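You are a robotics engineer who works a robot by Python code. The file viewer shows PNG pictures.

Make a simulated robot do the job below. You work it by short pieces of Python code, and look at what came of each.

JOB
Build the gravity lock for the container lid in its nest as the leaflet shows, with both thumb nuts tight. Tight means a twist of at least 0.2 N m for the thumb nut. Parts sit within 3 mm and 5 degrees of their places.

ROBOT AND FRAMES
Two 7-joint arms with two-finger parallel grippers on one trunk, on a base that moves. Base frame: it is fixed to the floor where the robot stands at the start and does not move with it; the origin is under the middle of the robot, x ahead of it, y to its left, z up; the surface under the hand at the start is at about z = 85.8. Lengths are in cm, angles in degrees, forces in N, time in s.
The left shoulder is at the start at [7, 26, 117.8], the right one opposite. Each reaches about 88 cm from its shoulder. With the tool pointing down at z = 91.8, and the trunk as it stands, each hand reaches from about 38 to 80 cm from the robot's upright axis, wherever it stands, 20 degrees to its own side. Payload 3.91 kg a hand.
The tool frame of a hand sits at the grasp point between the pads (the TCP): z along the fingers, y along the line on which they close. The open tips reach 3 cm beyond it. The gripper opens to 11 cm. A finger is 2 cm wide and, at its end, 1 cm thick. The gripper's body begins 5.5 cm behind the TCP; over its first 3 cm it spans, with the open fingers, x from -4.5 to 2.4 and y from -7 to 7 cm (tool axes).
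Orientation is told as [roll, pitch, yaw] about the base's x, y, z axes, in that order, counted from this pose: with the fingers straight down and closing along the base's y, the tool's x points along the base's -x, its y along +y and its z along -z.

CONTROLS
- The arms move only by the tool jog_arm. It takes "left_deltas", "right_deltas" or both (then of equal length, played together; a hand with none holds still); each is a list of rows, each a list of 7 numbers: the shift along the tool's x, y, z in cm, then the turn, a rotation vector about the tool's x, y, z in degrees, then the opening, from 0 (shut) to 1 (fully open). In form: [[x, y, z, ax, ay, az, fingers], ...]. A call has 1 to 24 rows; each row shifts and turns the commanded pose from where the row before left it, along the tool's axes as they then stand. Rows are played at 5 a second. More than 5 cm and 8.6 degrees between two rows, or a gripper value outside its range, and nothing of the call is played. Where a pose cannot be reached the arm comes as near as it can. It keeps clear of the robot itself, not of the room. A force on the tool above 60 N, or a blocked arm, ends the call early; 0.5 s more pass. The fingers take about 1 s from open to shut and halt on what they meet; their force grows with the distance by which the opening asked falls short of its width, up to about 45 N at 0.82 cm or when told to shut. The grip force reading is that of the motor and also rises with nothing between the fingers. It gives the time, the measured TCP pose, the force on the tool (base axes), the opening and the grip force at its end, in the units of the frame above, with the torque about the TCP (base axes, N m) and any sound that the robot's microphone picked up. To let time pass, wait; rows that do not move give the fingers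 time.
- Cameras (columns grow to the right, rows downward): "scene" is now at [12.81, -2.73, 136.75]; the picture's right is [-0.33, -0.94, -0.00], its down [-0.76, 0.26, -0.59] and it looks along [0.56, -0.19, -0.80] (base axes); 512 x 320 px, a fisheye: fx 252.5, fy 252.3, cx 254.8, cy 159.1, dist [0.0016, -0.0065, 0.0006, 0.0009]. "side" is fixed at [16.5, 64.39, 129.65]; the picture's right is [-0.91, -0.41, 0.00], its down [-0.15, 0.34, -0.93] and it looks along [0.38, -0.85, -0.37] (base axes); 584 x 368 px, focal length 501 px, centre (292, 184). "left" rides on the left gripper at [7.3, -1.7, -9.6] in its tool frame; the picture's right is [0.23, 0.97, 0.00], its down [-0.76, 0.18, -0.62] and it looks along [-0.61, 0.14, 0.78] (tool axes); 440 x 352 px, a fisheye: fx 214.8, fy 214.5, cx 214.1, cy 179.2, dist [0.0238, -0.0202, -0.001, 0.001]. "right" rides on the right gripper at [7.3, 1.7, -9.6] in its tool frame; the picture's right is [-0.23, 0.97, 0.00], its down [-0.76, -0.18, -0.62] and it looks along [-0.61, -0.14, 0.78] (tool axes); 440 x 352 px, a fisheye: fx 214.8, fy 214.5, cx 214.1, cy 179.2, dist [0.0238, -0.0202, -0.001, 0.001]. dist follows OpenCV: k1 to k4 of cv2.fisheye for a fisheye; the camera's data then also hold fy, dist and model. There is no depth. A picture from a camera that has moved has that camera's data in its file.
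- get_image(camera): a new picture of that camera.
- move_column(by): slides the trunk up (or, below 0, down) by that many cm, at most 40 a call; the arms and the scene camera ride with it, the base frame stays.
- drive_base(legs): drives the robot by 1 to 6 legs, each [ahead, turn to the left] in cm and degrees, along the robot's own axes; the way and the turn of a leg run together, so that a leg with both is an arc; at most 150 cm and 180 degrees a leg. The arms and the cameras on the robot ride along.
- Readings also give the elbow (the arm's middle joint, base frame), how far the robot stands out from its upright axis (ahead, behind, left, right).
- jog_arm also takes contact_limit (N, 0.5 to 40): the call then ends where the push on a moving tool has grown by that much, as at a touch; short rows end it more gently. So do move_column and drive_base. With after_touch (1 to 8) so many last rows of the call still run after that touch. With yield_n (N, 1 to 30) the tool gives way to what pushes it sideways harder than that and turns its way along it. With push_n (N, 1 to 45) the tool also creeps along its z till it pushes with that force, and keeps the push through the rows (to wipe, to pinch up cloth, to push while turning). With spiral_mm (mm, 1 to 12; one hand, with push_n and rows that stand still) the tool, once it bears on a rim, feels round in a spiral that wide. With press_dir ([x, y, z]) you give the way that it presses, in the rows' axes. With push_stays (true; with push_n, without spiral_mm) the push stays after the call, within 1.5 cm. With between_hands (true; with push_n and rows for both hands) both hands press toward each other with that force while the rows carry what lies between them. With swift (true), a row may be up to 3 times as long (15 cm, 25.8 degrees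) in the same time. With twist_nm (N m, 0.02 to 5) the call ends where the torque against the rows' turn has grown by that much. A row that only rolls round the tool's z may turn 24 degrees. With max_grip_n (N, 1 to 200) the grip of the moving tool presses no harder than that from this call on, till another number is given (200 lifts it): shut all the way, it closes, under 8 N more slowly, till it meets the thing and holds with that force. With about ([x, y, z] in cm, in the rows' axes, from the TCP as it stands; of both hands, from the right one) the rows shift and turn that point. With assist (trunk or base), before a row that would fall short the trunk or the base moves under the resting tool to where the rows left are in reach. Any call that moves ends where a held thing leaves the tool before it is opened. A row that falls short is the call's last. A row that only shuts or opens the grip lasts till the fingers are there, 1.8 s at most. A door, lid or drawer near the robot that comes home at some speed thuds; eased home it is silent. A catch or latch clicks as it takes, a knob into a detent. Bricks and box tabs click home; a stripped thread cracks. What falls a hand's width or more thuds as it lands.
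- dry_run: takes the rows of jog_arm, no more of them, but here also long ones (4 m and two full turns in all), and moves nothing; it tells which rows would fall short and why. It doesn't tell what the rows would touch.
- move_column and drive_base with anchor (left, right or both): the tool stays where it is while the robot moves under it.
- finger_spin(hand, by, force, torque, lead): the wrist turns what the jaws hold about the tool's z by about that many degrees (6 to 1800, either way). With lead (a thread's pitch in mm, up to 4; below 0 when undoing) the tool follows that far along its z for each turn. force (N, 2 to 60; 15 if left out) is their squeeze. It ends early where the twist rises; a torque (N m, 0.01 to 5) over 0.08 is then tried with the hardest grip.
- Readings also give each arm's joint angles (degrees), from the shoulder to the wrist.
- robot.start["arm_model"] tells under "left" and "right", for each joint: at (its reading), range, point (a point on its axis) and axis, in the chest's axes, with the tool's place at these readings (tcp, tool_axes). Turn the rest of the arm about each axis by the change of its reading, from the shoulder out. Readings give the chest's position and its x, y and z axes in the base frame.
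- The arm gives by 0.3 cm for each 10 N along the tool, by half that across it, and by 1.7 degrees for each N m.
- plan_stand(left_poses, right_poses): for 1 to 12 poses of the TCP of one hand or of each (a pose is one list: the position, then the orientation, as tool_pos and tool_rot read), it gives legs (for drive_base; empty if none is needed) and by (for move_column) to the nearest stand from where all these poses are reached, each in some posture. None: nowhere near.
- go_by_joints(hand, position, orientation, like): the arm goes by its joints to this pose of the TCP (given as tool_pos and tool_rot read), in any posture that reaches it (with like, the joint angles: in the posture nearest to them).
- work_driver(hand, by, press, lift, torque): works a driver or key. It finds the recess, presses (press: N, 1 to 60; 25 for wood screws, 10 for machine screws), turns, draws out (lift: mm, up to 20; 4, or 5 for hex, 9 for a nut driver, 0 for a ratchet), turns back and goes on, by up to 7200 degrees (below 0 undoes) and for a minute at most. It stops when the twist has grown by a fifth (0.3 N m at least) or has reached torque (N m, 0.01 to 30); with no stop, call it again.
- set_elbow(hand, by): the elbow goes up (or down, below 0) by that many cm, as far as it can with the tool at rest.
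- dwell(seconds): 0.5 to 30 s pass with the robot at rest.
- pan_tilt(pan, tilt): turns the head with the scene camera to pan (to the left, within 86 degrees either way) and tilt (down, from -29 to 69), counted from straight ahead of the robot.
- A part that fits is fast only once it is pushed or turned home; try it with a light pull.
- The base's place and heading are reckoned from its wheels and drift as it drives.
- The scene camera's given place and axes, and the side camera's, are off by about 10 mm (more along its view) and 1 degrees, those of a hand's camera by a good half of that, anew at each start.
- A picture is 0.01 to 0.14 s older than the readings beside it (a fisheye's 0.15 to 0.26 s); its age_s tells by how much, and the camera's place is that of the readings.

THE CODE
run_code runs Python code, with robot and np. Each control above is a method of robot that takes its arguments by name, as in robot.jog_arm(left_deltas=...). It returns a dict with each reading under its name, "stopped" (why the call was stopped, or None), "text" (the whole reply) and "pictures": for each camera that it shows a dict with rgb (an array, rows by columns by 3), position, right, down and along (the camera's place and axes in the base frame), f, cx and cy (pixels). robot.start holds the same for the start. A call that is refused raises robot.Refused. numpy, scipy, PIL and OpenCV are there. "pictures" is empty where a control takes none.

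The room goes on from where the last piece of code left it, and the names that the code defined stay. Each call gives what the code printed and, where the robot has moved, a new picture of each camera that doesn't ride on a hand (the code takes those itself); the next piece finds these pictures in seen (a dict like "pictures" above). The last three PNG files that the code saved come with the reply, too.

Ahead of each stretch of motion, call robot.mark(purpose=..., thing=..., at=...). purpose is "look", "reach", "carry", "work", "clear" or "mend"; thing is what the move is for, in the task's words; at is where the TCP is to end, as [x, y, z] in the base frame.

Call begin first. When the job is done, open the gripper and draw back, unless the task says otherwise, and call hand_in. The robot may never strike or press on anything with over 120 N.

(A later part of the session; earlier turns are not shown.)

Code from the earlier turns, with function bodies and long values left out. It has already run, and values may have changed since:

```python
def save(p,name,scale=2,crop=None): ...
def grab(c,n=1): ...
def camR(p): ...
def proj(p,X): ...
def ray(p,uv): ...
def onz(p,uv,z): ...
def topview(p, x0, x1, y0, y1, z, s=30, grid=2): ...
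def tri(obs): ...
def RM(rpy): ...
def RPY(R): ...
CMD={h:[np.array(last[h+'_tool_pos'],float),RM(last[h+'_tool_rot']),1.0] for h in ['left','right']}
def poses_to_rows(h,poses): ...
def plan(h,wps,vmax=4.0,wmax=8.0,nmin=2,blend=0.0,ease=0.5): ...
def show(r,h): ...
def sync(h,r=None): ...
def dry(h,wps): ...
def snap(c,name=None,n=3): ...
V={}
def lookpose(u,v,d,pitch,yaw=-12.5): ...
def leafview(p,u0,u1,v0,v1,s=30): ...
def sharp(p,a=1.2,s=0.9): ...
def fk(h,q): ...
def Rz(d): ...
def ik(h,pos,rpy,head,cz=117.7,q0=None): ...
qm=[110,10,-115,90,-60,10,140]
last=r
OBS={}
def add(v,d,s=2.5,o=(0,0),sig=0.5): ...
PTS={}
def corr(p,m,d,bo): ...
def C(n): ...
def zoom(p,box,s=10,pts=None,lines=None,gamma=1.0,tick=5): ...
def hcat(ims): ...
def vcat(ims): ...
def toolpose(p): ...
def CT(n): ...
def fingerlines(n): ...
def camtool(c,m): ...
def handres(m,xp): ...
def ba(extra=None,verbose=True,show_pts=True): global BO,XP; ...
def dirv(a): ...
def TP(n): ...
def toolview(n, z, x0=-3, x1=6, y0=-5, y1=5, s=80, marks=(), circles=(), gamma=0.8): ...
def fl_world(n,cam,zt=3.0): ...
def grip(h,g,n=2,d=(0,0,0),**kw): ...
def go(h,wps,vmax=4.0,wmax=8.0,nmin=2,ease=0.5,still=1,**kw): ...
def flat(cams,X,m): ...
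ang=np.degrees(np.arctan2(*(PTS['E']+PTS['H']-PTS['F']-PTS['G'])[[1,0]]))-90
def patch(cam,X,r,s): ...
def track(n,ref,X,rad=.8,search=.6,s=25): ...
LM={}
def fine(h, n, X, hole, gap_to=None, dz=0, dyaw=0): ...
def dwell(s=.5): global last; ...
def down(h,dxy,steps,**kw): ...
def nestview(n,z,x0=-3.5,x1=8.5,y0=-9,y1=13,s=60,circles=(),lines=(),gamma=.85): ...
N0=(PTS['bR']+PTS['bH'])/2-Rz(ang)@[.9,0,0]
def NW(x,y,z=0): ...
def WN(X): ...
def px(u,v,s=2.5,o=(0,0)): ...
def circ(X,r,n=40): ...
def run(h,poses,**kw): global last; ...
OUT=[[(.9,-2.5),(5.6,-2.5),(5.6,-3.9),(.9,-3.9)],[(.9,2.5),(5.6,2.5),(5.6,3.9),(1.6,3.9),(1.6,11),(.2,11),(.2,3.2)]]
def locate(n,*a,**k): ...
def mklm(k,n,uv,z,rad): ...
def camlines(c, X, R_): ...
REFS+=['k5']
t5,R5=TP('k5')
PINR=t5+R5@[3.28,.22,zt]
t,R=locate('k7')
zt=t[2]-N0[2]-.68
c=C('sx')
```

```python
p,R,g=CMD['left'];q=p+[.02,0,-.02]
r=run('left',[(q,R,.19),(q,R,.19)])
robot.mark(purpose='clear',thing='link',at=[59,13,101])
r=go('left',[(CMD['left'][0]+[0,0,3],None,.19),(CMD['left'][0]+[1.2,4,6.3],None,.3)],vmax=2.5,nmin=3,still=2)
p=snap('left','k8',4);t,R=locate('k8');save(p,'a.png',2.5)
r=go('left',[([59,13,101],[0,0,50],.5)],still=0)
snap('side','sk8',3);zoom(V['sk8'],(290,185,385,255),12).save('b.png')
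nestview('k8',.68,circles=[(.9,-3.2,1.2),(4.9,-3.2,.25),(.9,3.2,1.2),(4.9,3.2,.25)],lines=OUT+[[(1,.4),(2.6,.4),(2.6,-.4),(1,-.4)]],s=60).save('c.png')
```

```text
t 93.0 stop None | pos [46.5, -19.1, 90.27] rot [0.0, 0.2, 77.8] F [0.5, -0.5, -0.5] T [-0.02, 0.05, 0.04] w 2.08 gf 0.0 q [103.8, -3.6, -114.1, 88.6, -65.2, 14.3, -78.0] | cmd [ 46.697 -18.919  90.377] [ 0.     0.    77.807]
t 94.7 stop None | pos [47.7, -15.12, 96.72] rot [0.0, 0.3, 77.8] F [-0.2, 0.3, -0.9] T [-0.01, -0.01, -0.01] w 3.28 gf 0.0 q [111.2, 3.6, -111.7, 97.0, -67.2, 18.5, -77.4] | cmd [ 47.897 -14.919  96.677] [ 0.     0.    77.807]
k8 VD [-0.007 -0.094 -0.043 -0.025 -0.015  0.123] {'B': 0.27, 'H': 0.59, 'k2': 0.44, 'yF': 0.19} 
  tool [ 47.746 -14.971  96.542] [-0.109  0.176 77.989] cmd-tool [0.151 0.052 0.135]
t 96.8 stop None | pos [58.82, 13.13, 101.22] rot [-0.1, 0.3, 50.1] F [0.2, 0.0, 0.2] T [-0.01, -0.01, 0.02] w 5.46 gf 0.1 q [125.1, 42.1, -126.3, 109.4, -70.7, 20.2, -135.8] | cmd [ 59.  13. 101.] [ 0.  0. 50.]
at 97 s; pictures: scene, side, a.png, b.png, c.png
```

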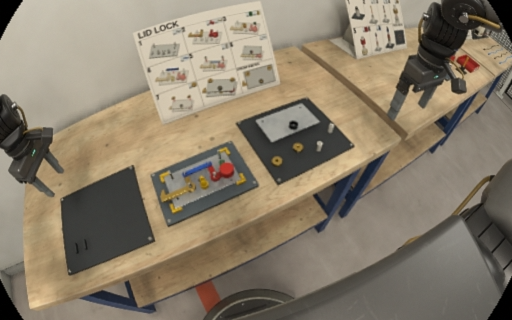

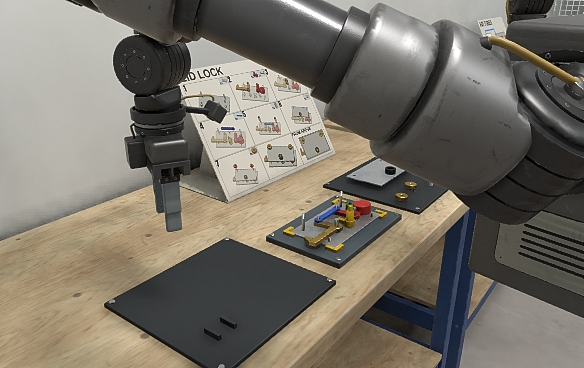

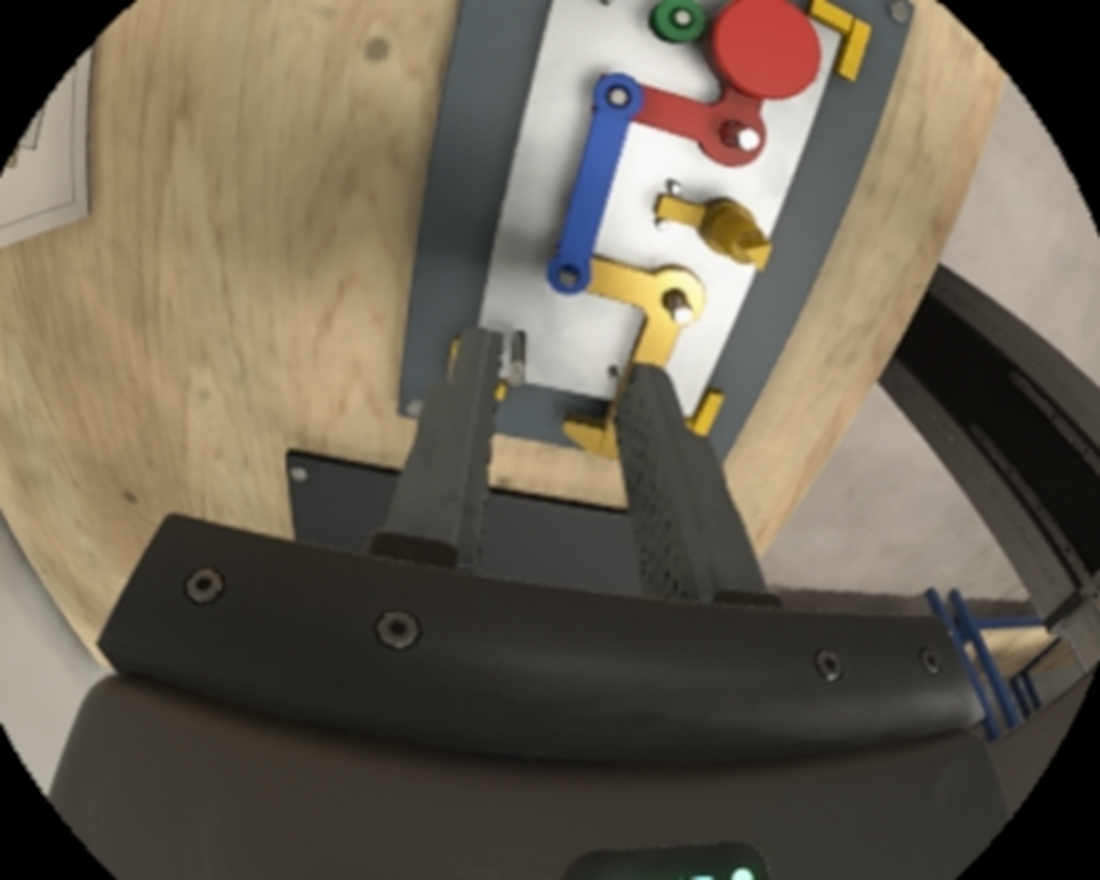

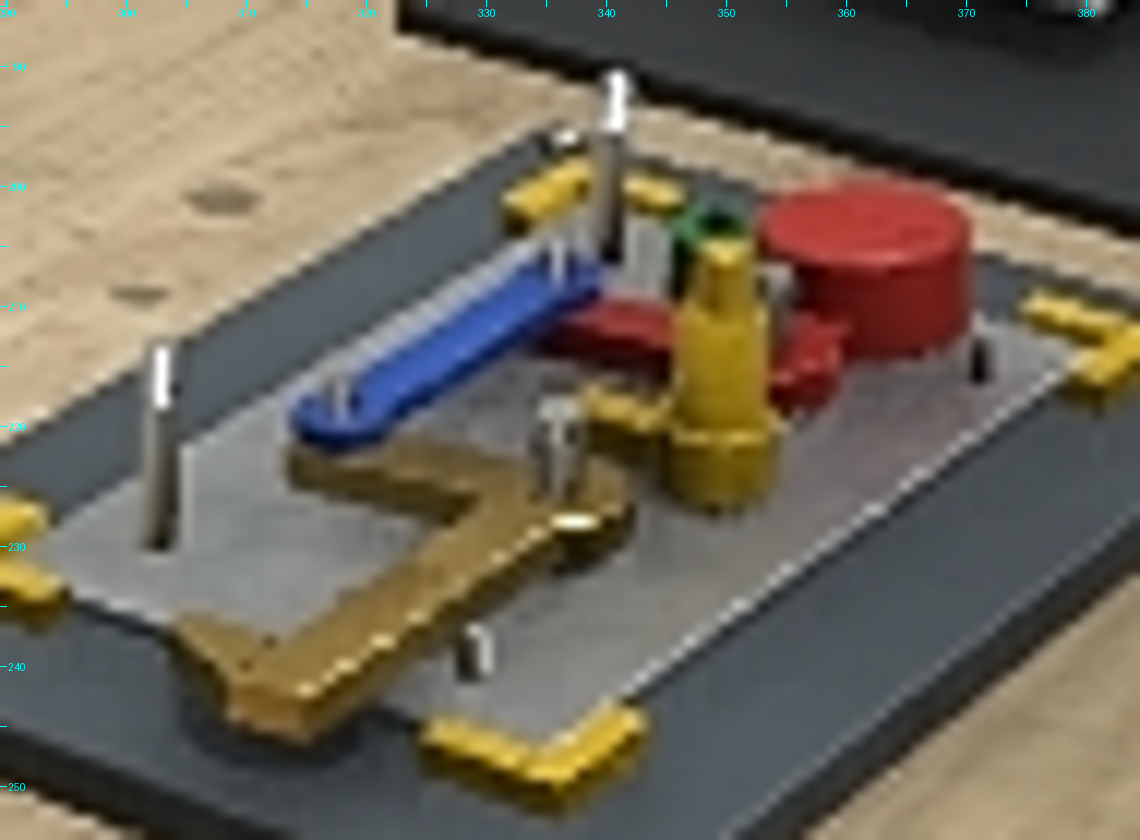

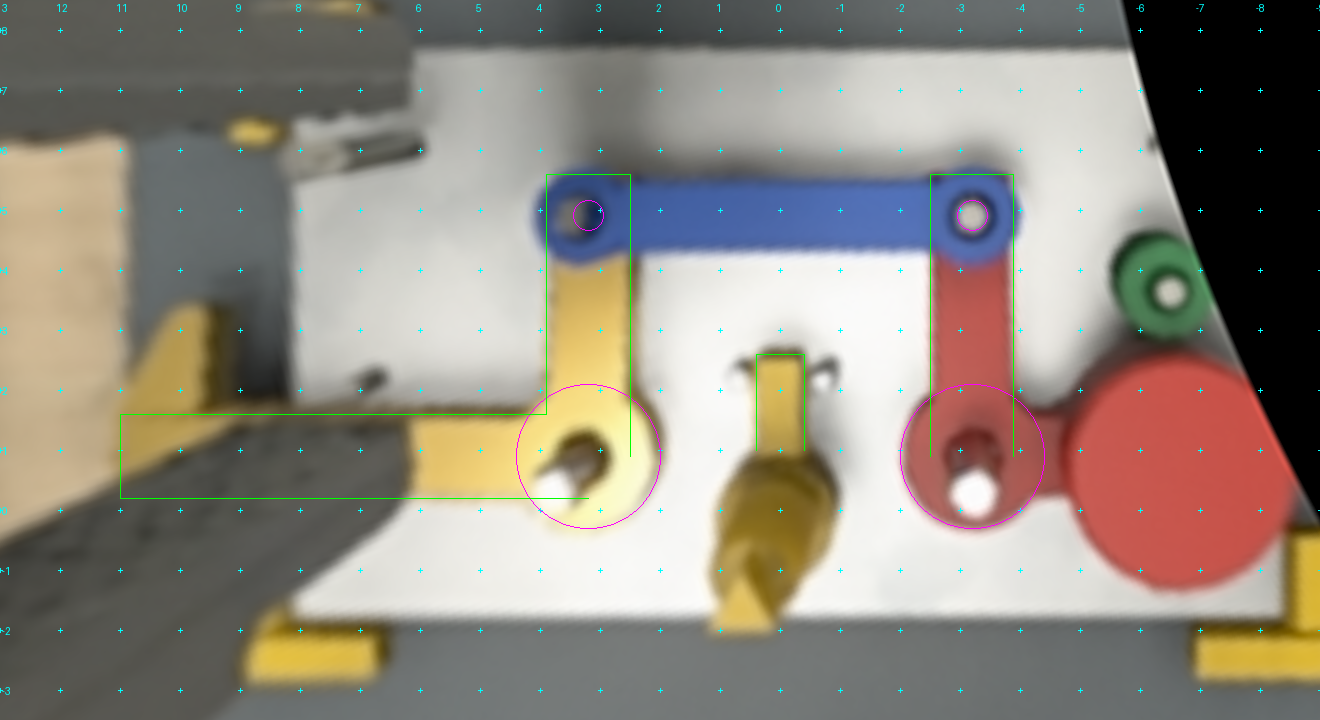

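```python
zoom(V['si0'],(338,150,445,208),12,gamma=.7).save('a.png')
zoom(V['ri1'],(135,30,310,160),7,gamma=.7).save('b.png')
hcat([zoom(V['g4'],(0,10,110,135),7,gamma=.6),zoom(V['sc1'],(255,100,340,175),8,gamma=.7)]).save('c.png')
```

```text
at 97 s; pictures: a.png, b.png, c.png
```

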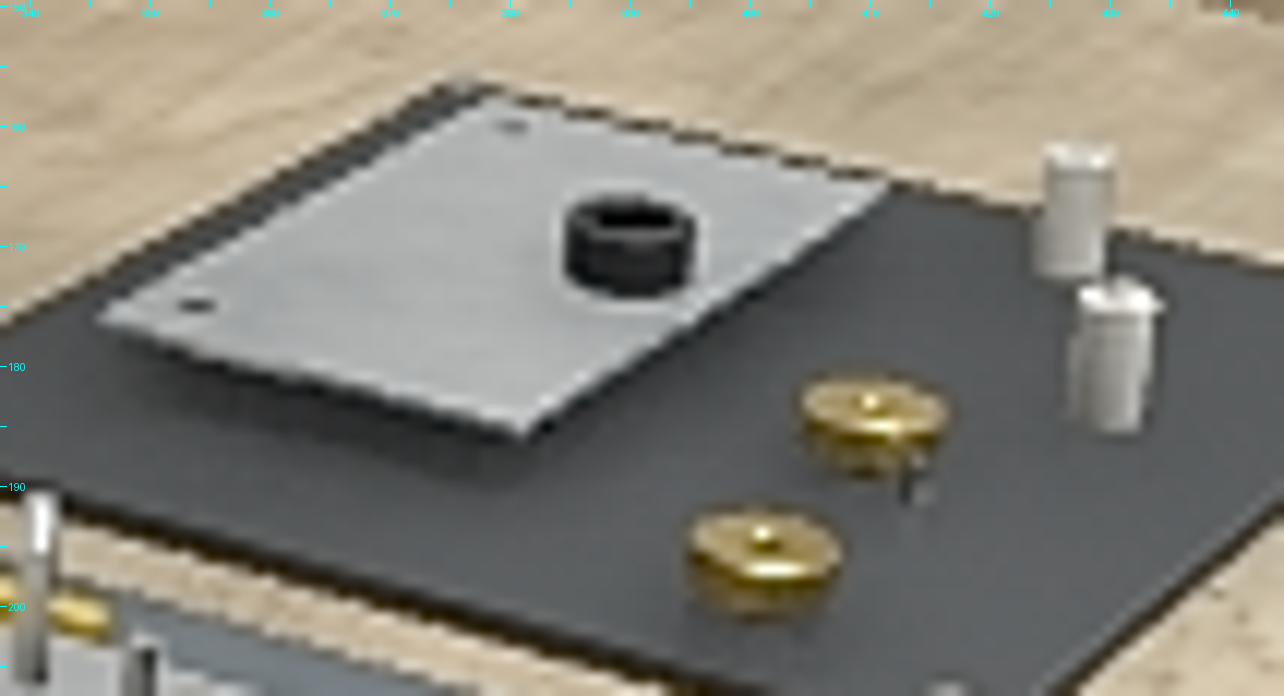

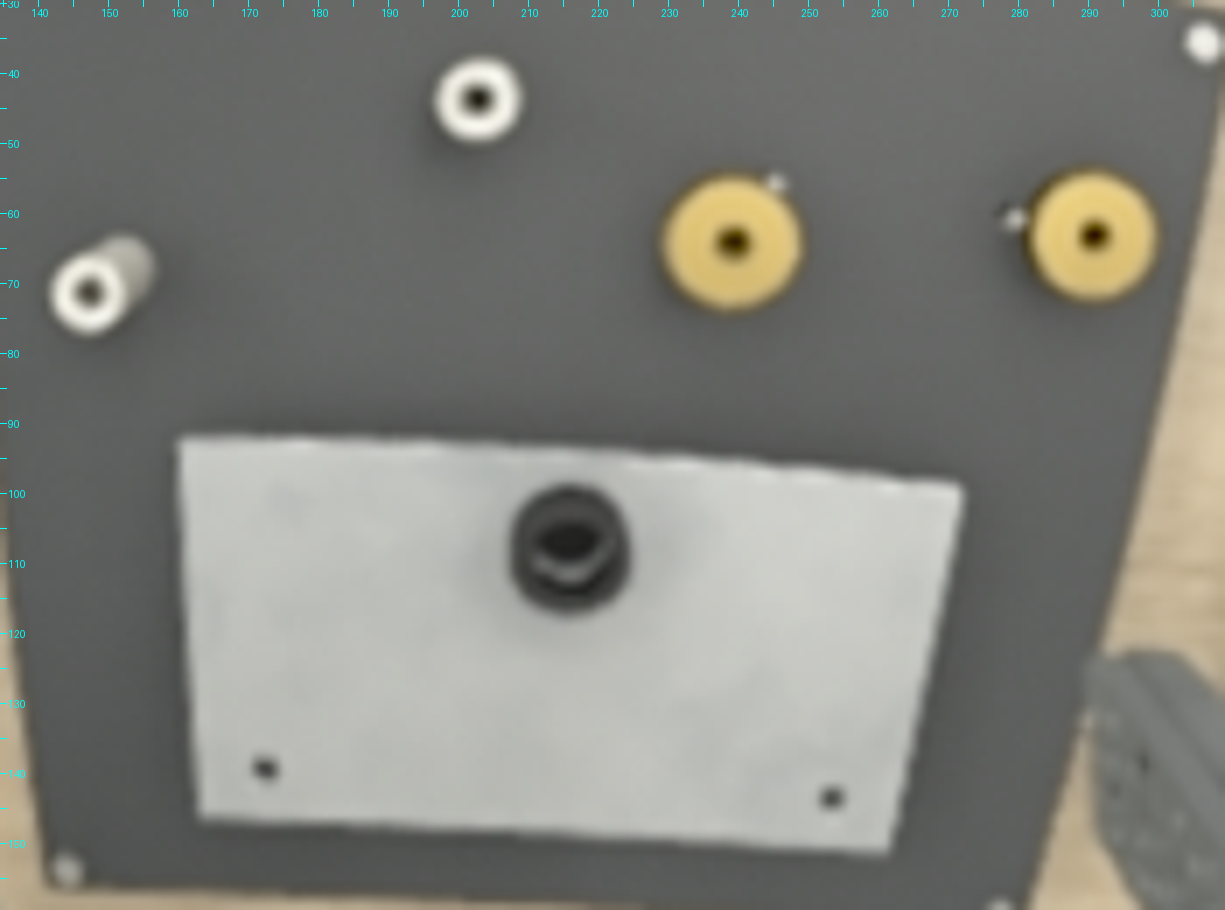

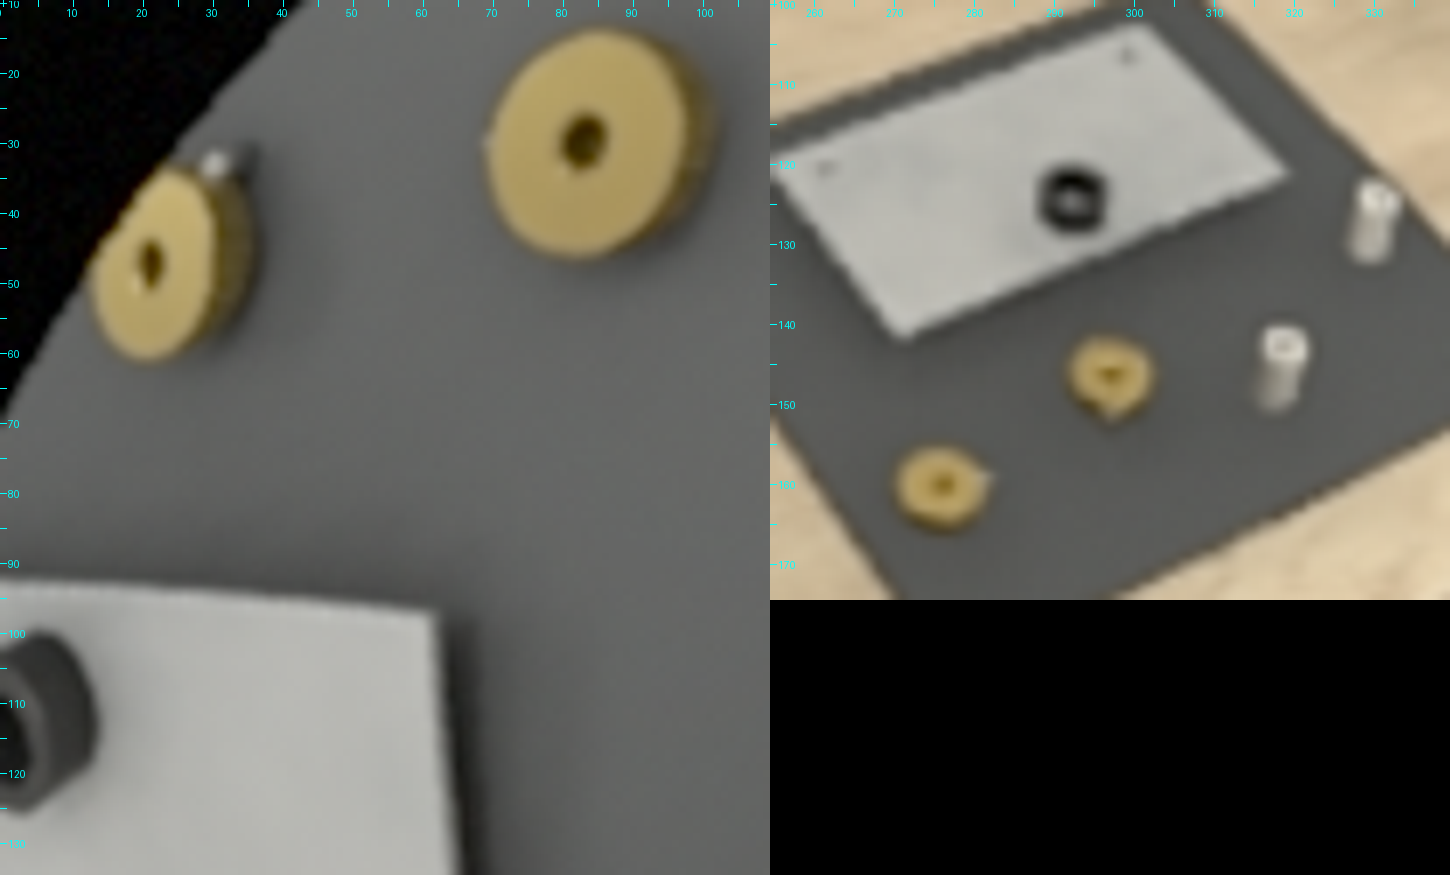

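```python
add('si0',dict(s1=(1118,297),s2=(1080,155),N1=(764,541),N2=(874,405),cL=(196,305),cR=(512,126),cB=(630,218),q1=(522,432),q2=(893,183),q3=(490,98),q4=(92,318),g2=(916,462)),12,(338,150),.5)
add('ri1',dict(s1=(478,99),s2=(90,292),N1=(1094,235),N2=(734,242),cL=(832,797),cR=(265,768),cB=(570,558),q1=(965,485),q2=(178,438),q3=(199,818),q4=(890,855),g2=(777,183),g1=(1016,219)),7,(135,30),.35)
add('ri0',dict(s1=(281,137),s2=(195,215),N1=(491,131),N2=(371,162),cL=(451,340),cR=(276,351),cB=(338,272),q1=(465,226),q2=(230,254),q3=(263,368),q4=(475,356),g1=(465,133),g2=(385,141)))
add('g4',dict(N1=(585,141),N2=(150,264),q1=(437,612),g2=(213,163)),7,(0,10));add('g4',dict(cL=(144,416)))
add('ri2',dict(s2=(548,332),N1=(738,253),N2=(673,279)),2)
add('le1',dict(s1=(157,334),s2=(114,373),N2=(216,351)))
add('c4',dict(N1=(88,200),cL=(88,457),q1=(76,326),q4=(114,479)))
for k in ['s1','s2','N1','N2','g1','g2','cL','cR','cB','q1','q2','q3','q4']:
    ob=[(C(v),o[0]) for (v,kk),o in OBS.items() if kk==k];PTS[k],e=tri(ob);print(k,PTS[k],np.abs(e).max())
for k in['cL','cR','q1','q2','q3','q4']:print(k,Rz(-ang)@(PTS[k]-PTS['cB']))
print(np.degrees(np.arctan2(*(PTS['cL']-PTS['cR'])[[1,0]]))-90)
for pos,yw in (([32,-48,102],0),([32,-48,90],0),([34,-56,90],0),([49.2,-12.7,96],0),([49.2,-12.7,91],0),([46.3,-25.5,91],0),([42,-18,93],0),([41,-47,90],0)):
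    print(pos,ik('right',pos,[0,0,yw],-21.6,q0=qm))
```

```text
s1 [ 32.154 -47.774  88.301] 0.26
s2 [ 34.36  -55.778  88.265] 0.28
N1 [ 36.128 -35.941  87.011] 0.59
N2 [ 35.75  -43.344  87.016] 0.45
g1 [ 35.818 -37.5    86.539] 0.15
g2 [ 34.741 -42.312  86.495] 0.52
cL [ 48.798 -42.256  87.208] 0.39
cR [ 45.983 -55.11   87.342] 0.28
cB [ 41.599 -47.428  88.516] 0.18
q1 [ 41.425 -38.975  87.058] 0.54
q2 [ 37.951 -55.019  87.375] 0.16
q3 [ 47.02  -57.025  87.229] 0.08
q4 [ 50.461 -40.992  87.182] 0.94
cL [ 5.944  6.576 -1.308]
cR [ 5.908 -6.583 -1.173]
q1 [-1.955  8.225 -1.458]
q2 [-1.962 -8.191 -1.141]
q3 [ 7.326 -8.235 -1.287]
q4 [ 7.304  8.162 -1.334]
-12.349995816773301
[32, -48, 102] (array([ 130.,   42., -130.,  116.,  -68.,   21.,  136.]), np.float64(16.0), np.float64(0.0))
[32, -48, 90] (array([ 111.,   44., -126.,  114.,  -65.,    5.,  135.]), np.float64(19.0), np.float64(0.0))
[34, -56, 90] (array([ 110.,   46., -127.,   98.,  -66.,   10.,  118.]), np.float64(18.0), np.float64(0.0))
[49.2, -12.7, 96] (array([ 112.,  -12., -116.,   80.,  -63.,   26.,  163.]), np.float64(11.0), np.float64(0.0))
[49.2, -12.7, 91] (array([ 105.,  -13., -116.,   79.,  -64.,   20.,  161.]), np.float64(10.0), np.float64(0.0))
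[46.3, -25.5, 91] (array([ 108.,    5., -121.,   94.,  -59.,   16.,  157.]), np.float64(25.0), np.float64(0.0))
[42, -18, 93] (array([ 112.,   -1., -117.,  104.,  -58.,   15.,  173.]), np.float64(22.0), np.float64(0.0))
[41, -47, 90] (array([ 108.,   32., -125.,   95.,  -63.,   13.,  130.]), np.float64(21.0), np.float64(0.0))
at 97 s; pictures: none, as the robot has not moved
```

```python
q0=np.array(last['right_joint angles']);q1=ik('right',[33,-48.5,103],[0,0,15],-21.6,q0=qm)[0];print(q1)
for s_ in np.linspace(0,1,9):
    t,R,pts=fk('right',q0+s_*(q1-q0));W=lambda x:Rz(-21.6)@x+[0,0,117.7]
    print(W(t).round(0),RPY(Rz(-21.6)@R).round(0),'elbow',W(pts[3]).round(0))
dry('right',[([32,-48,100],[0,0,15]),([32,-48,90],[0,0,15]),([32,-48,96],[0,0,15]),([46.3,-25.5,96],[0,0,15]),([49.2,-12.7,96],[0,0,15])])
save(seen['scene'],'a.png',2.2)
```

```text
[ 131.   41. -130.  113.  -68.   23.  119.]
[ 18. -58. 108.] [ -0.  -0. -17.] elbow [ -6. -58. 139.]
[ 13. -61. 105.] [  9.  -4. -27.] elbow [-14. -59. 134.]
[ 13. -60. 101.] [ 20.  -4. -31.] elbow [-17. -61. 127.]
[ 16. -56.  96.] [ 30.  -4. -28.] elbow [-16. -62. 120.]
[ 21. -52.  94.] [ 36.  -5. -20.] elbow [-11. -64. 116.]
[ 26. -47.  94.] [36. -7. -9.] elbow [ -3. -65. 115.]
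[ 30. -44.  96.] [29. -7.  2.] elbow [  4. -64. 119.]
[ 32. -44.  98.] [17. -5. 12.] elbow [  9. -62. 127.]
[ 33. -49. 103.] [-0. -1. 15.] elbow [ 11. -57. 136.]
right hand would fall short: row 4, 5 (row 4: joint 1, 2 at its end (1 is at the shoulder); short by 18.0 cm and 0.0 degrees; another posture of the arm reaches the last pose; with assist the robot looks for a place from which the rows are in reach)
at 97 s; pictures: scene, side, a.png
```

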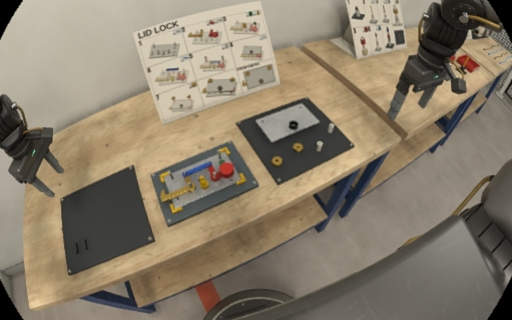

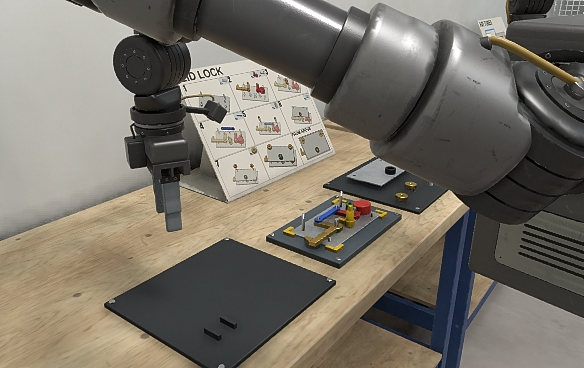

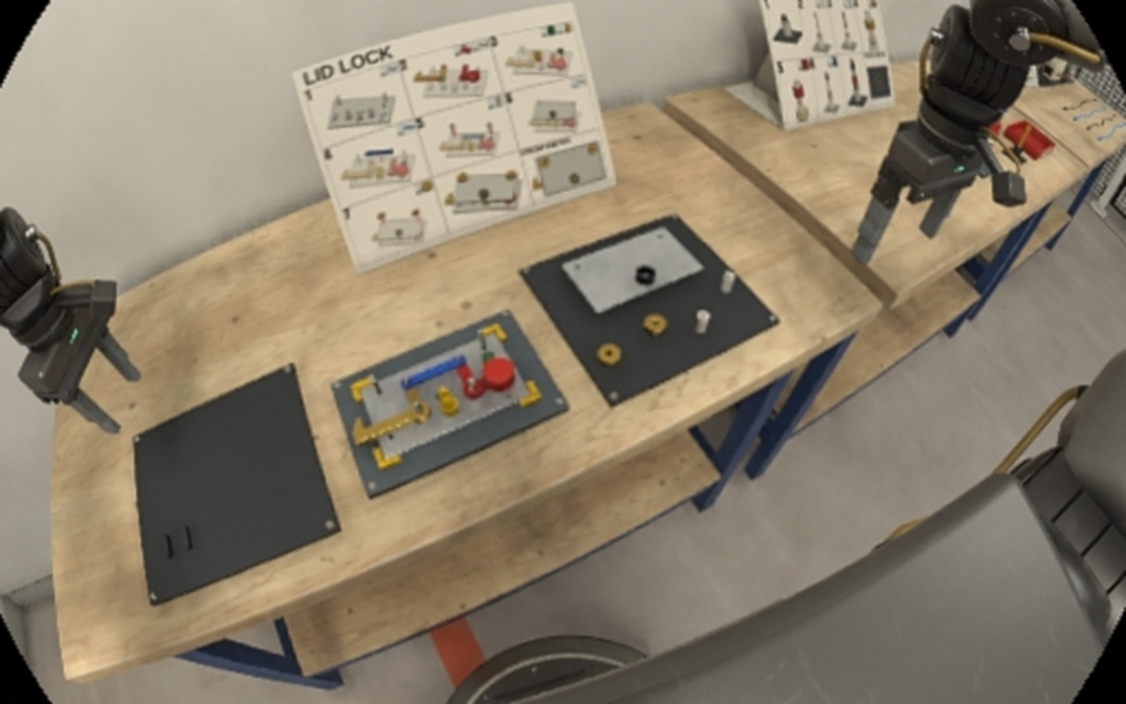

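```python
q1=ik('right',[31,-48.5,108],[0,0,15],-21.6,q0=qm)[0];print(q1)
robot.mark(purpose='reach',thing='first spacer',at=[32.15,-47.8,90.0])
try:
    r=robot.go_by_joints(hand='right',position=[31,-48.5,108],orientation=[0,0,15],like=[float(v) for v in q1]);last=r;print(r['text'])
    CMD['right'][0]=np.array([31,-48.5,108.]);CMD['right'][1]=RM([0,0,15])
    p=snap('right','r1',4);locate('r1');save(p,'a.png',2.5)
    dry('right',[([32,-48,90],[0,0,15]),([32,-48,96],[0,0,15]),([46.3,-25.5,96],[0,0,15]),([49.2,-12.7,96],[0,0,15]),([49.2,-12.7,90.5],[0,0,15])])
except robot.Refused as e: print(e)
```

```text
[ 139.   41. -132.  115.  -70.   29.  119.]
t: 102.3
left_tool_pos: [58.83, 13.13, 101.21]
left_tool_rot: [-0.1, 0.2, 50.1]
left_force: [0.4, 0.0, -0.1]
left_ft_torque: [0.0, -0.01, 0.0]
left_grip_width: 5.46
left_grasp_force: 0.0
left_joint angles: [125.2, 42.0, -126.3, 109.3, -70.9, 20.4, -135.7]
left_elbow: [48.36, 34.15, 133.47]
right_tool_pos: [30.99, -48.58, 108.1]
right_tool_rot: [0.1, -0.1, 15.2]
right_force: [-0.9, -0.7, 0.1]
right_ft_torque: [0.01, 0.01, -0.01]
right_grip_width: 10.99
right_grasp_force: 0.0
right_joint angles: [138.1, 42.1, -129.7, 114.7, -71.9, 29.0, 118.2]
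right_elbow: [8.07, -56.48, 138.34]
trunk travel left (down, up): [-68.8, 25.2]
robot x, y, heading: [0.26, 0.43, -21.8]
stands out: [55.9, 28.4, 57.6, 57.6]
chest position: [0.05, -0.03, 117.78]
chest axes: [[0.93, -0.3676, -0.0002], [0.3676, 0.93, 0.0], [0.0002, -0.0001, 1.0]]
head pan, tilt: [-19.2, 53.6]
r1 VD [ 0.082  0.351 -0.109  0.098  0.023 -0.013] {'A': 0.18, 'F': 0.11, 'I': 0.12, 'J': 0.22, 'L': 0.47, 'yE': 0.16} 
  tool [ 31.048 -48.155 107.965] [ 0.178 -0.146 15.214] cmd-tool [-0.048 -0.345  0.035]
every row is in reach
at 102 s; pictures: scene, side, a.png
```

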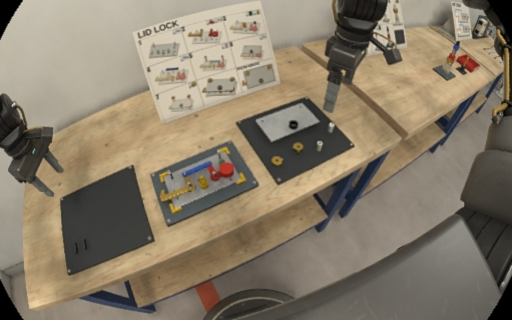

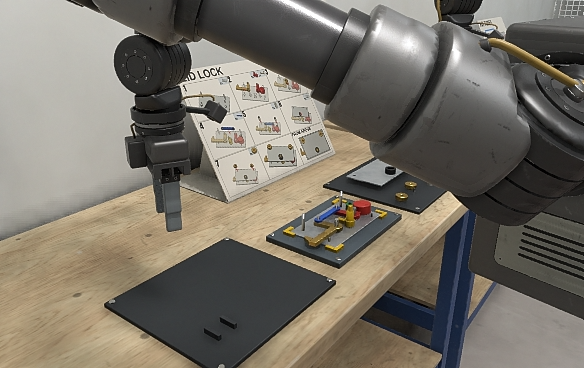

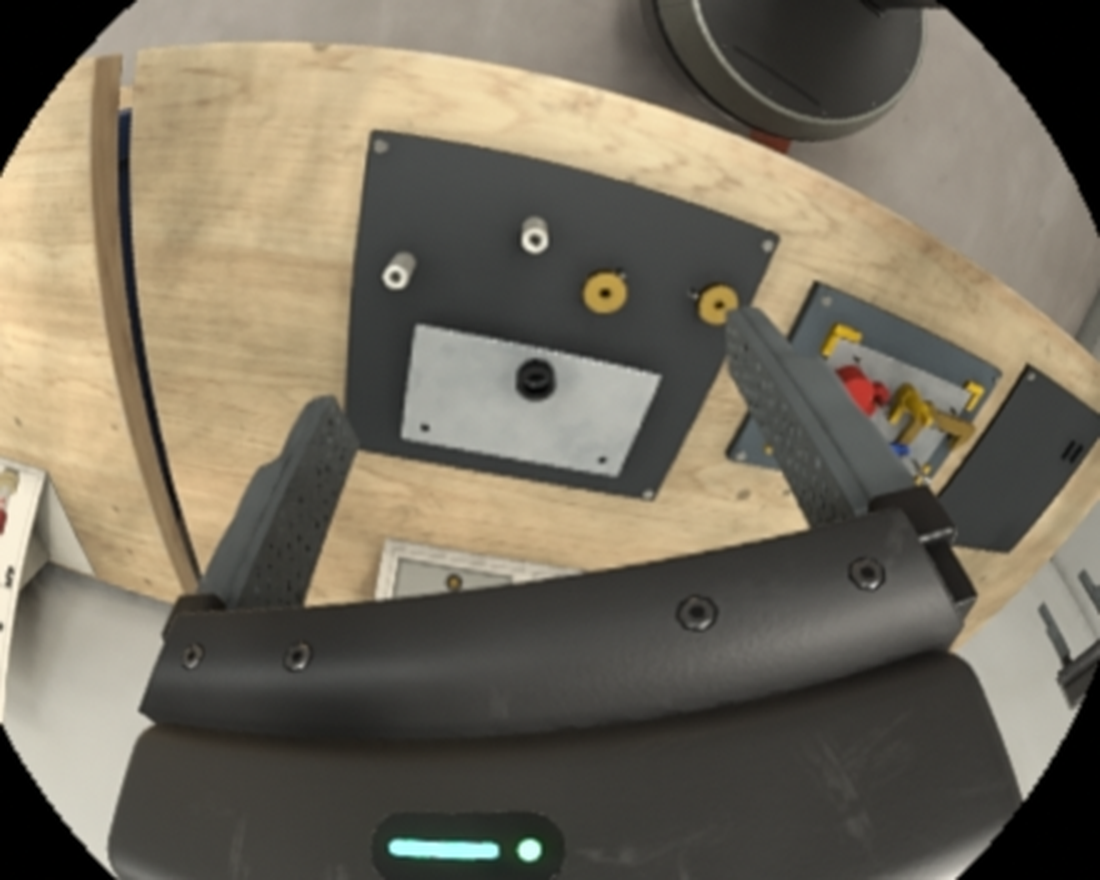

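```python
REFS+=['r1'];LM.update(N1=1.5,N2=1.5,cL=.9,cR=.9,q1=.8,q2=.8)
locate('r1')
g=np.r_[PTS['s1'][:2]+[-.03,-.2],92.8]
r=go('right',[(g,[0,0,15],.25)],still=3)
p=snap('right','s1a',4);t,R=locate('s1a');save(p,'a.png',2.5);print(R.T@(PTS['s1']-t))
toolview('s1a',t[2]-88.29,x0=-2,x1=3,y0=-3,y1=3,s=100).save('b.png')
```

```text
r1 VD [ 0.127  0.313 -0.174  0.18   0.072  0.006] {'A': 0.18, 'F': 0.1, 'I': 0.2, 'J': 0.1, 'L': 0.31, 'yE': 0.2, 'N1': 0.25, 'N2': 0.09, 'cL': 0.51, 'cR': 0.42, 'q1': 0.3, 'q2': 0.46} 
  tool [ 31.085 -48.177 107.893] [ 0.27  -0.121 15.233] cmd-tool [-0.085 -0.323  0.107]
t 104.0 stop None | pos [32.09, -48.19, 92.95] rot [0.2, 0.3, 15.2] F [-0.1, -0.4, -0.3] T [0.01, 0.01, 0.0] w 2.78 gf 0.0 q [115.2, 43.3, -126.9, 114.6, -65.6, 8.9, 120.5] | cmd [ 32.124 -47.974  92.8  ] [ 0.  0. 15.]
s1a VD [ 0.156  0.166  0.045 -0.052  0.008  0.165] {'I': 0.06, 'J': 0.08, 'N1': 0.26, 'q1': 0.64, 'q2': 0.48} 
  tool [ 32.297 -47.953  92.952] [ 0.063  0.163 15.429] cmd-tool [-0.173 -0.021 -0.152]
[0.077 0.206 4.652]
at 104 s; pictures: scene, side, a.png, b.png
```

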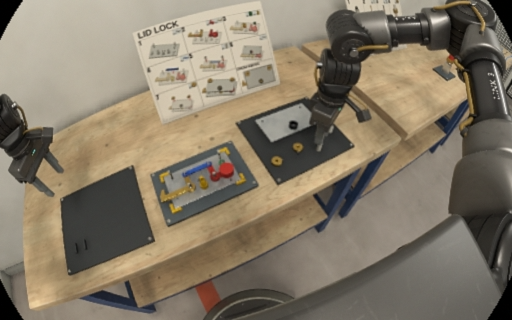

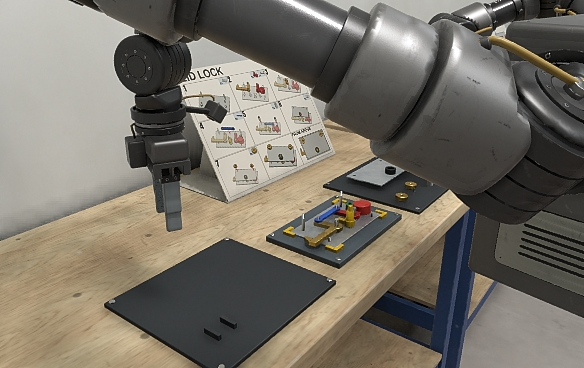

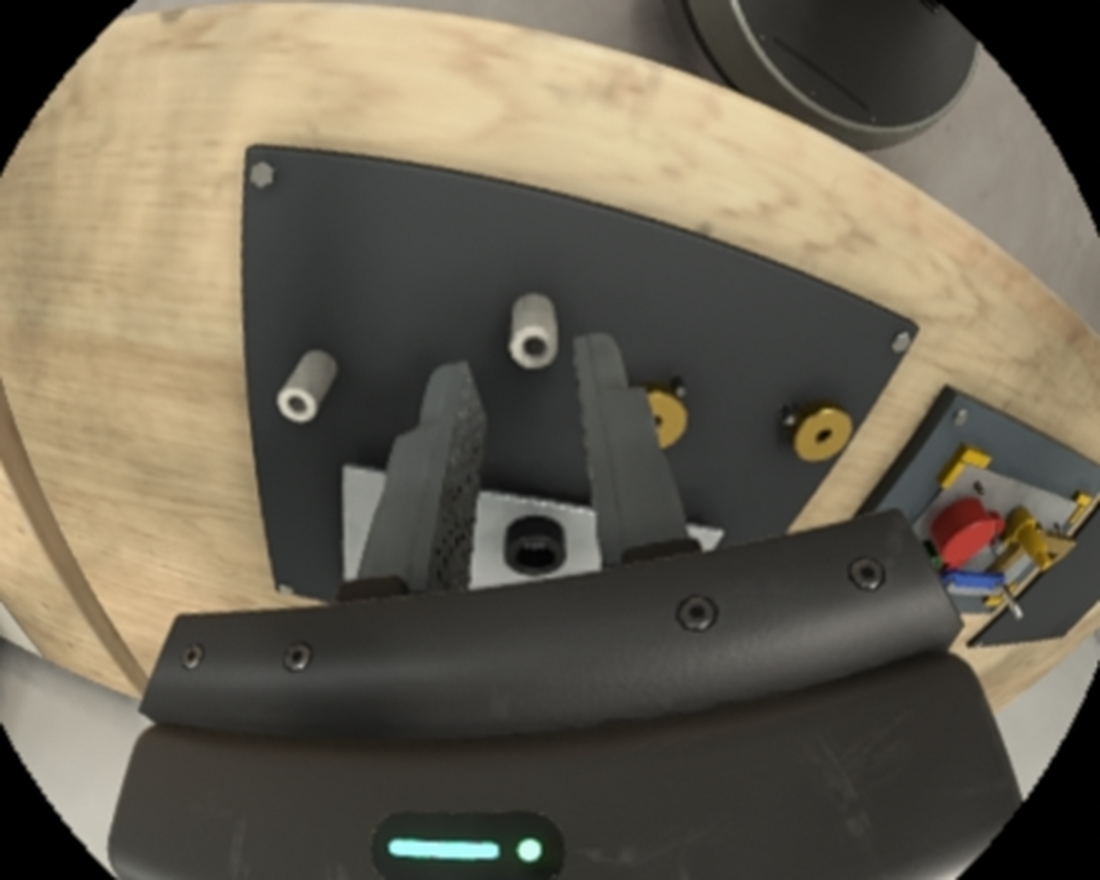

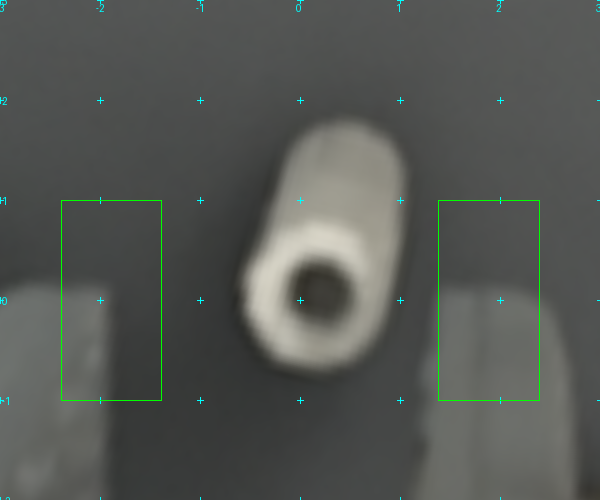

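```python
REFS+=['s1a'];add('s1a',dict(s1=(534,345),s2=(297,404)));add('r1',dict(s1=(534,240),s2=(396,277)))
r=down('right',(.05,.18),[.5,.5,.5,.5,.5,.35,.2,0,0],contact_limit=4)
snap('right','s1b',2);t,R=locate('s1b')
o,q=track('s1b','s1a',PTS['s1'],.7);print(q,R.T@(onz(C('s1b'),o,88.29)-t))
if q>.8 and not r['stopped']:
    r=grip('right',0,3)
    tg=NW(6.05,6.6)
    robot.mark(purpose='carry',thing='first spacer',at=[*map(float,tg[:2]),90.7])
    if 1.1<r['right_grip_width']<1.6:
        p0=CMD['right'][0]
        r=go('right',[(p0+[.2,.4,3.5],None,0),(p0+[4,9,7.3],None,0),(np.r_[tg[:2]+[-1,-2],97.2],None,0),(np.r_[tg[:2]+[-.05,-.05],96.0],None,0)],still=3)
        p=snap('right','s1c',4);t,R=locate('s1c');save(p,'a.png',2.5);print(R.T@(PTS['sL']-t))
        snap('side','sx',2);c=C('s1c');ct_=CT('s1c')
        hcat([zoom(V['s1c'],(180,100,230,175),10,gamma=.9,lines=[proj(c,circ(PTS['sL'],.3)),proj(c,circ(PTS['sL']-[0,0,3.35],.3)),proj(ct_,circ([0,0,4.1],.72)),proj(ct_,circ([0,0,1.6],.72))]),zoom(V['sx'],(285,185,325,235),14,pts=[proj(C('sx'),t+R@[0,0,4.1]),proj(C('sx'),PTS['sL'])])]).save('b.png')
```

```text
t 105.9 stop None | pos [32.06, -47.97, 89.88] rot [0.2, 0.3, 15.2] F [0.1, 1.6, -0.9] T [0.01, -0.01, -0.01] w 2.78 gf 0.0 q [108.9, 43.9, -123.9, 113.7, -66.1, 4.5, 119.9] | cmd [ 32.029 -47.813  89.75 ] [ 0.  0. 15.]
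s1b VD [ 0.052  0.161  0.113 -0.163 -0.007  0.164] {'F': 0.72, 'I': 0.25, 'J': 0.09, 'N1': 0.65, 'q2': 0.18} 
  tool [ 32.182 -47.668  89.788] [-0.056  0.139 15.34 ] cmd-tool [-0.154 -0.145 -0.038]
0.91109645 [ 0.037 -0.08   1.498]
t 107.1 stop None | pos [32.06, -47.85, 89.77] rot [0.2, 0.3, 15.2] F [0.5, 0.2, 1.6] T [-0.04, -0.02, 0.01] w 1.22 gf 44.6 q [109.0, 43.9, -123.8, 113.7, -66.1, 4.6, 119.9] | cmd [ 32.029 -47.813  89.75 ] [ 0.  0. 15.]
t 110.2 stop None | pos [48.97, -12.65, 96.11] rot [0.2, 0.3, 15.2] F [0.5, -0.3, 0.0] T [-0.02, 0.0, 0.01] w 1.22 gf 44.9 q [109.4, -11.4, -111.5, 80.0, -68.0, 23.3, 145.4] | cmd [ 49.08  -12.755  96.   ] [ 0.  0. 15.]
s1c VD [ 0.116  0.002 -0.192  0.003 -0.048  0.199] {'A': 0.14, 'B': 0.21, 'E': 0.11, 'G': 0.17, 'L': 0.15, 'k1': 0.18, 'k2': 0.21, 'yF': 0.44, 'yE': 0.86, 'yG': 0.39} 
  tool [ 49.06  -12.648  95.968] [ 0.157  0.121 15.444] cmd-tool [ 0.021 -0.107  0.032]
[-0.105 -0.082  6.029]
at 110 s; pictures: scene, side, a.png, b.png
```

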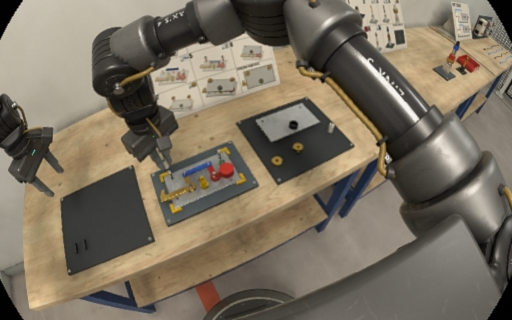

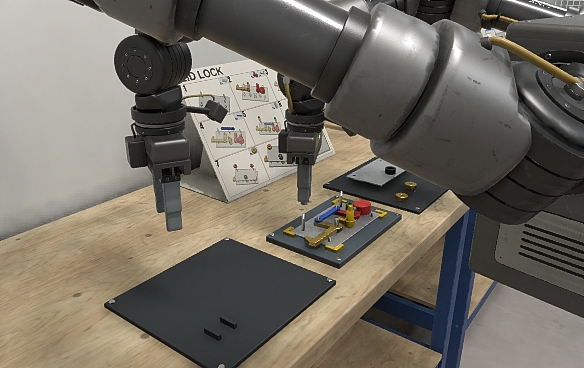

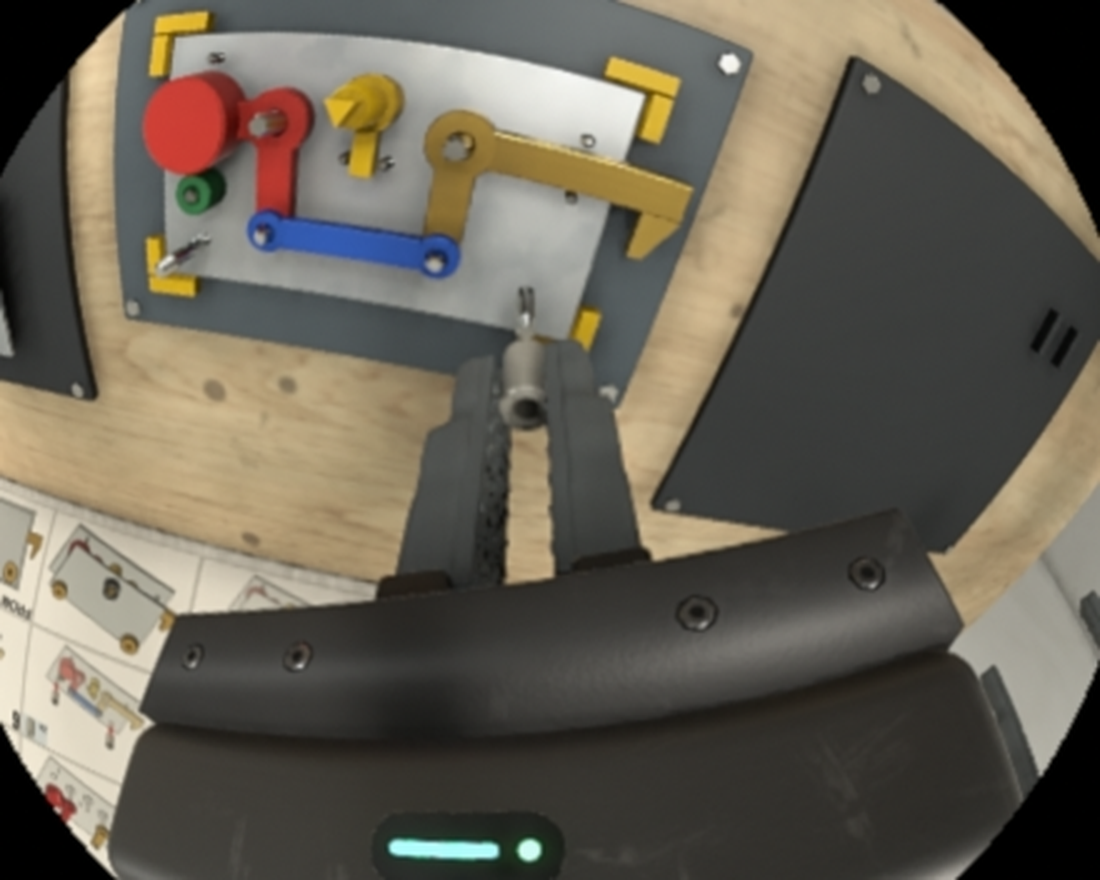

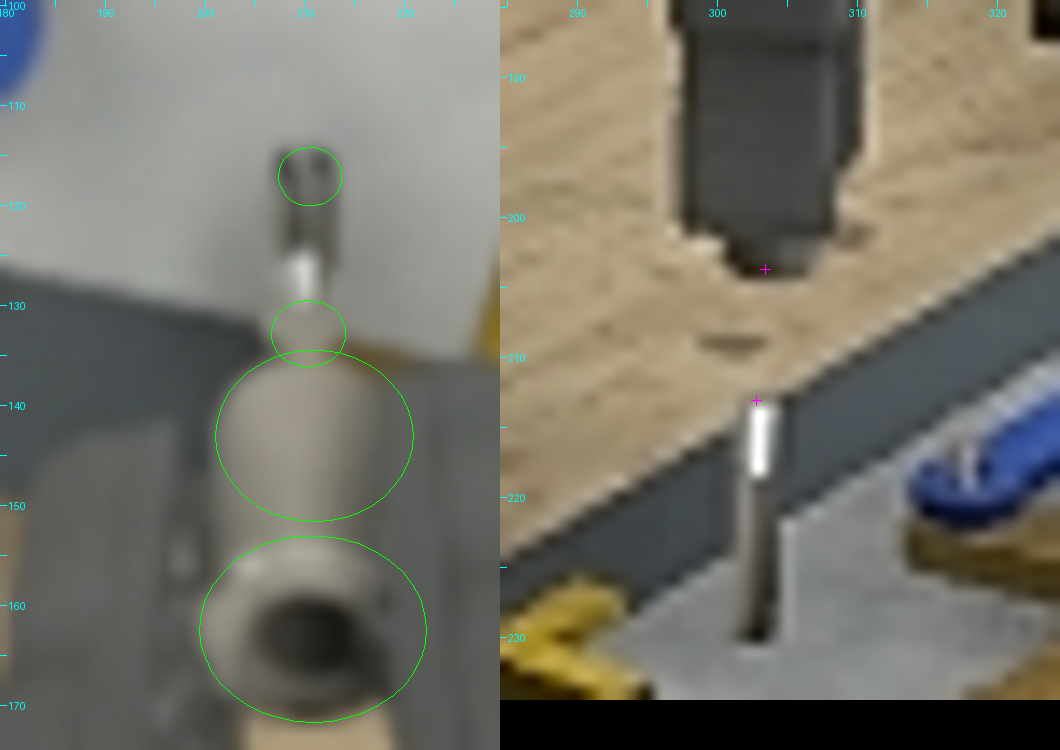

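```python
REFS+=['s1c']
mklm('hN','s1c',px(462,141),N0[2]+.68,1.35);mklm('tN','s1c',px(660,215),N0[2]+.68,1.6);mklm('lN','s1c',px(437,256),N0[2]+1.1,1.0)
r=down('right',(-.09,-.09),[.5,.6,.45,.2,0,0,0])
snap('right','s1d',4);t,R=locate('s1d');print(R.T@(PTS['sL']-t));snap('side','sx',2);c=C('s1d')
hcat([zoom(V['s1d'],(180,100,230,175),10,gamma=.9,lines=[proj(c,circ(PTS['sL'],.3)),proj(c,circ(PTS['sL']-[0,0,3.35],.3)),proj(ct_,circ([0,-.03,4.0],.72))]),zoom(V['sx'],(285,185,325,235),14,pts=[proj(C('sx'),t+R@[0,-.03,4.0]),proj(C('sx'),PTS['sL'])])]).save('b.png')
```

```text
t 111.7 stop None | pos [49.17, -12.9, 94.26] rot [0.2, 0.3, 15.2] F [0.5, 0.2, -0.2] T [0.01, 0.03, 0.02] w 1.22 gf 45.1 q [107.4, -11.8, -112.5, 79.1, -67.4, 21.8, 145.0] | cmd [ 49.191 -12.819  94.25 ] [ 0.  0. 15.]
s1d VD [ 0.115  0.045 -0.051  0.013 -0.069  0.174] {'A': 0.03, 'B': 0.3, 'E': 0.16, 'G': 0.42, 'L': 0.09, 'k1': 0.06, 'k2': 0.08, 'yF': 0.12, 'yE': 0.09, 'yG': 0.31, 'hN': 0.25, 'tN': 0.13, 'lN': 0.29} 
  tool [ 49.229 -12.656  94.21 ] [ 0.121  0.128 15.414] cmd-tool [-0.038 -0.163  0.04 ]
[ 0.06  -0.022  4.271]
at 112 s; pictures: scene, side, b.png
```

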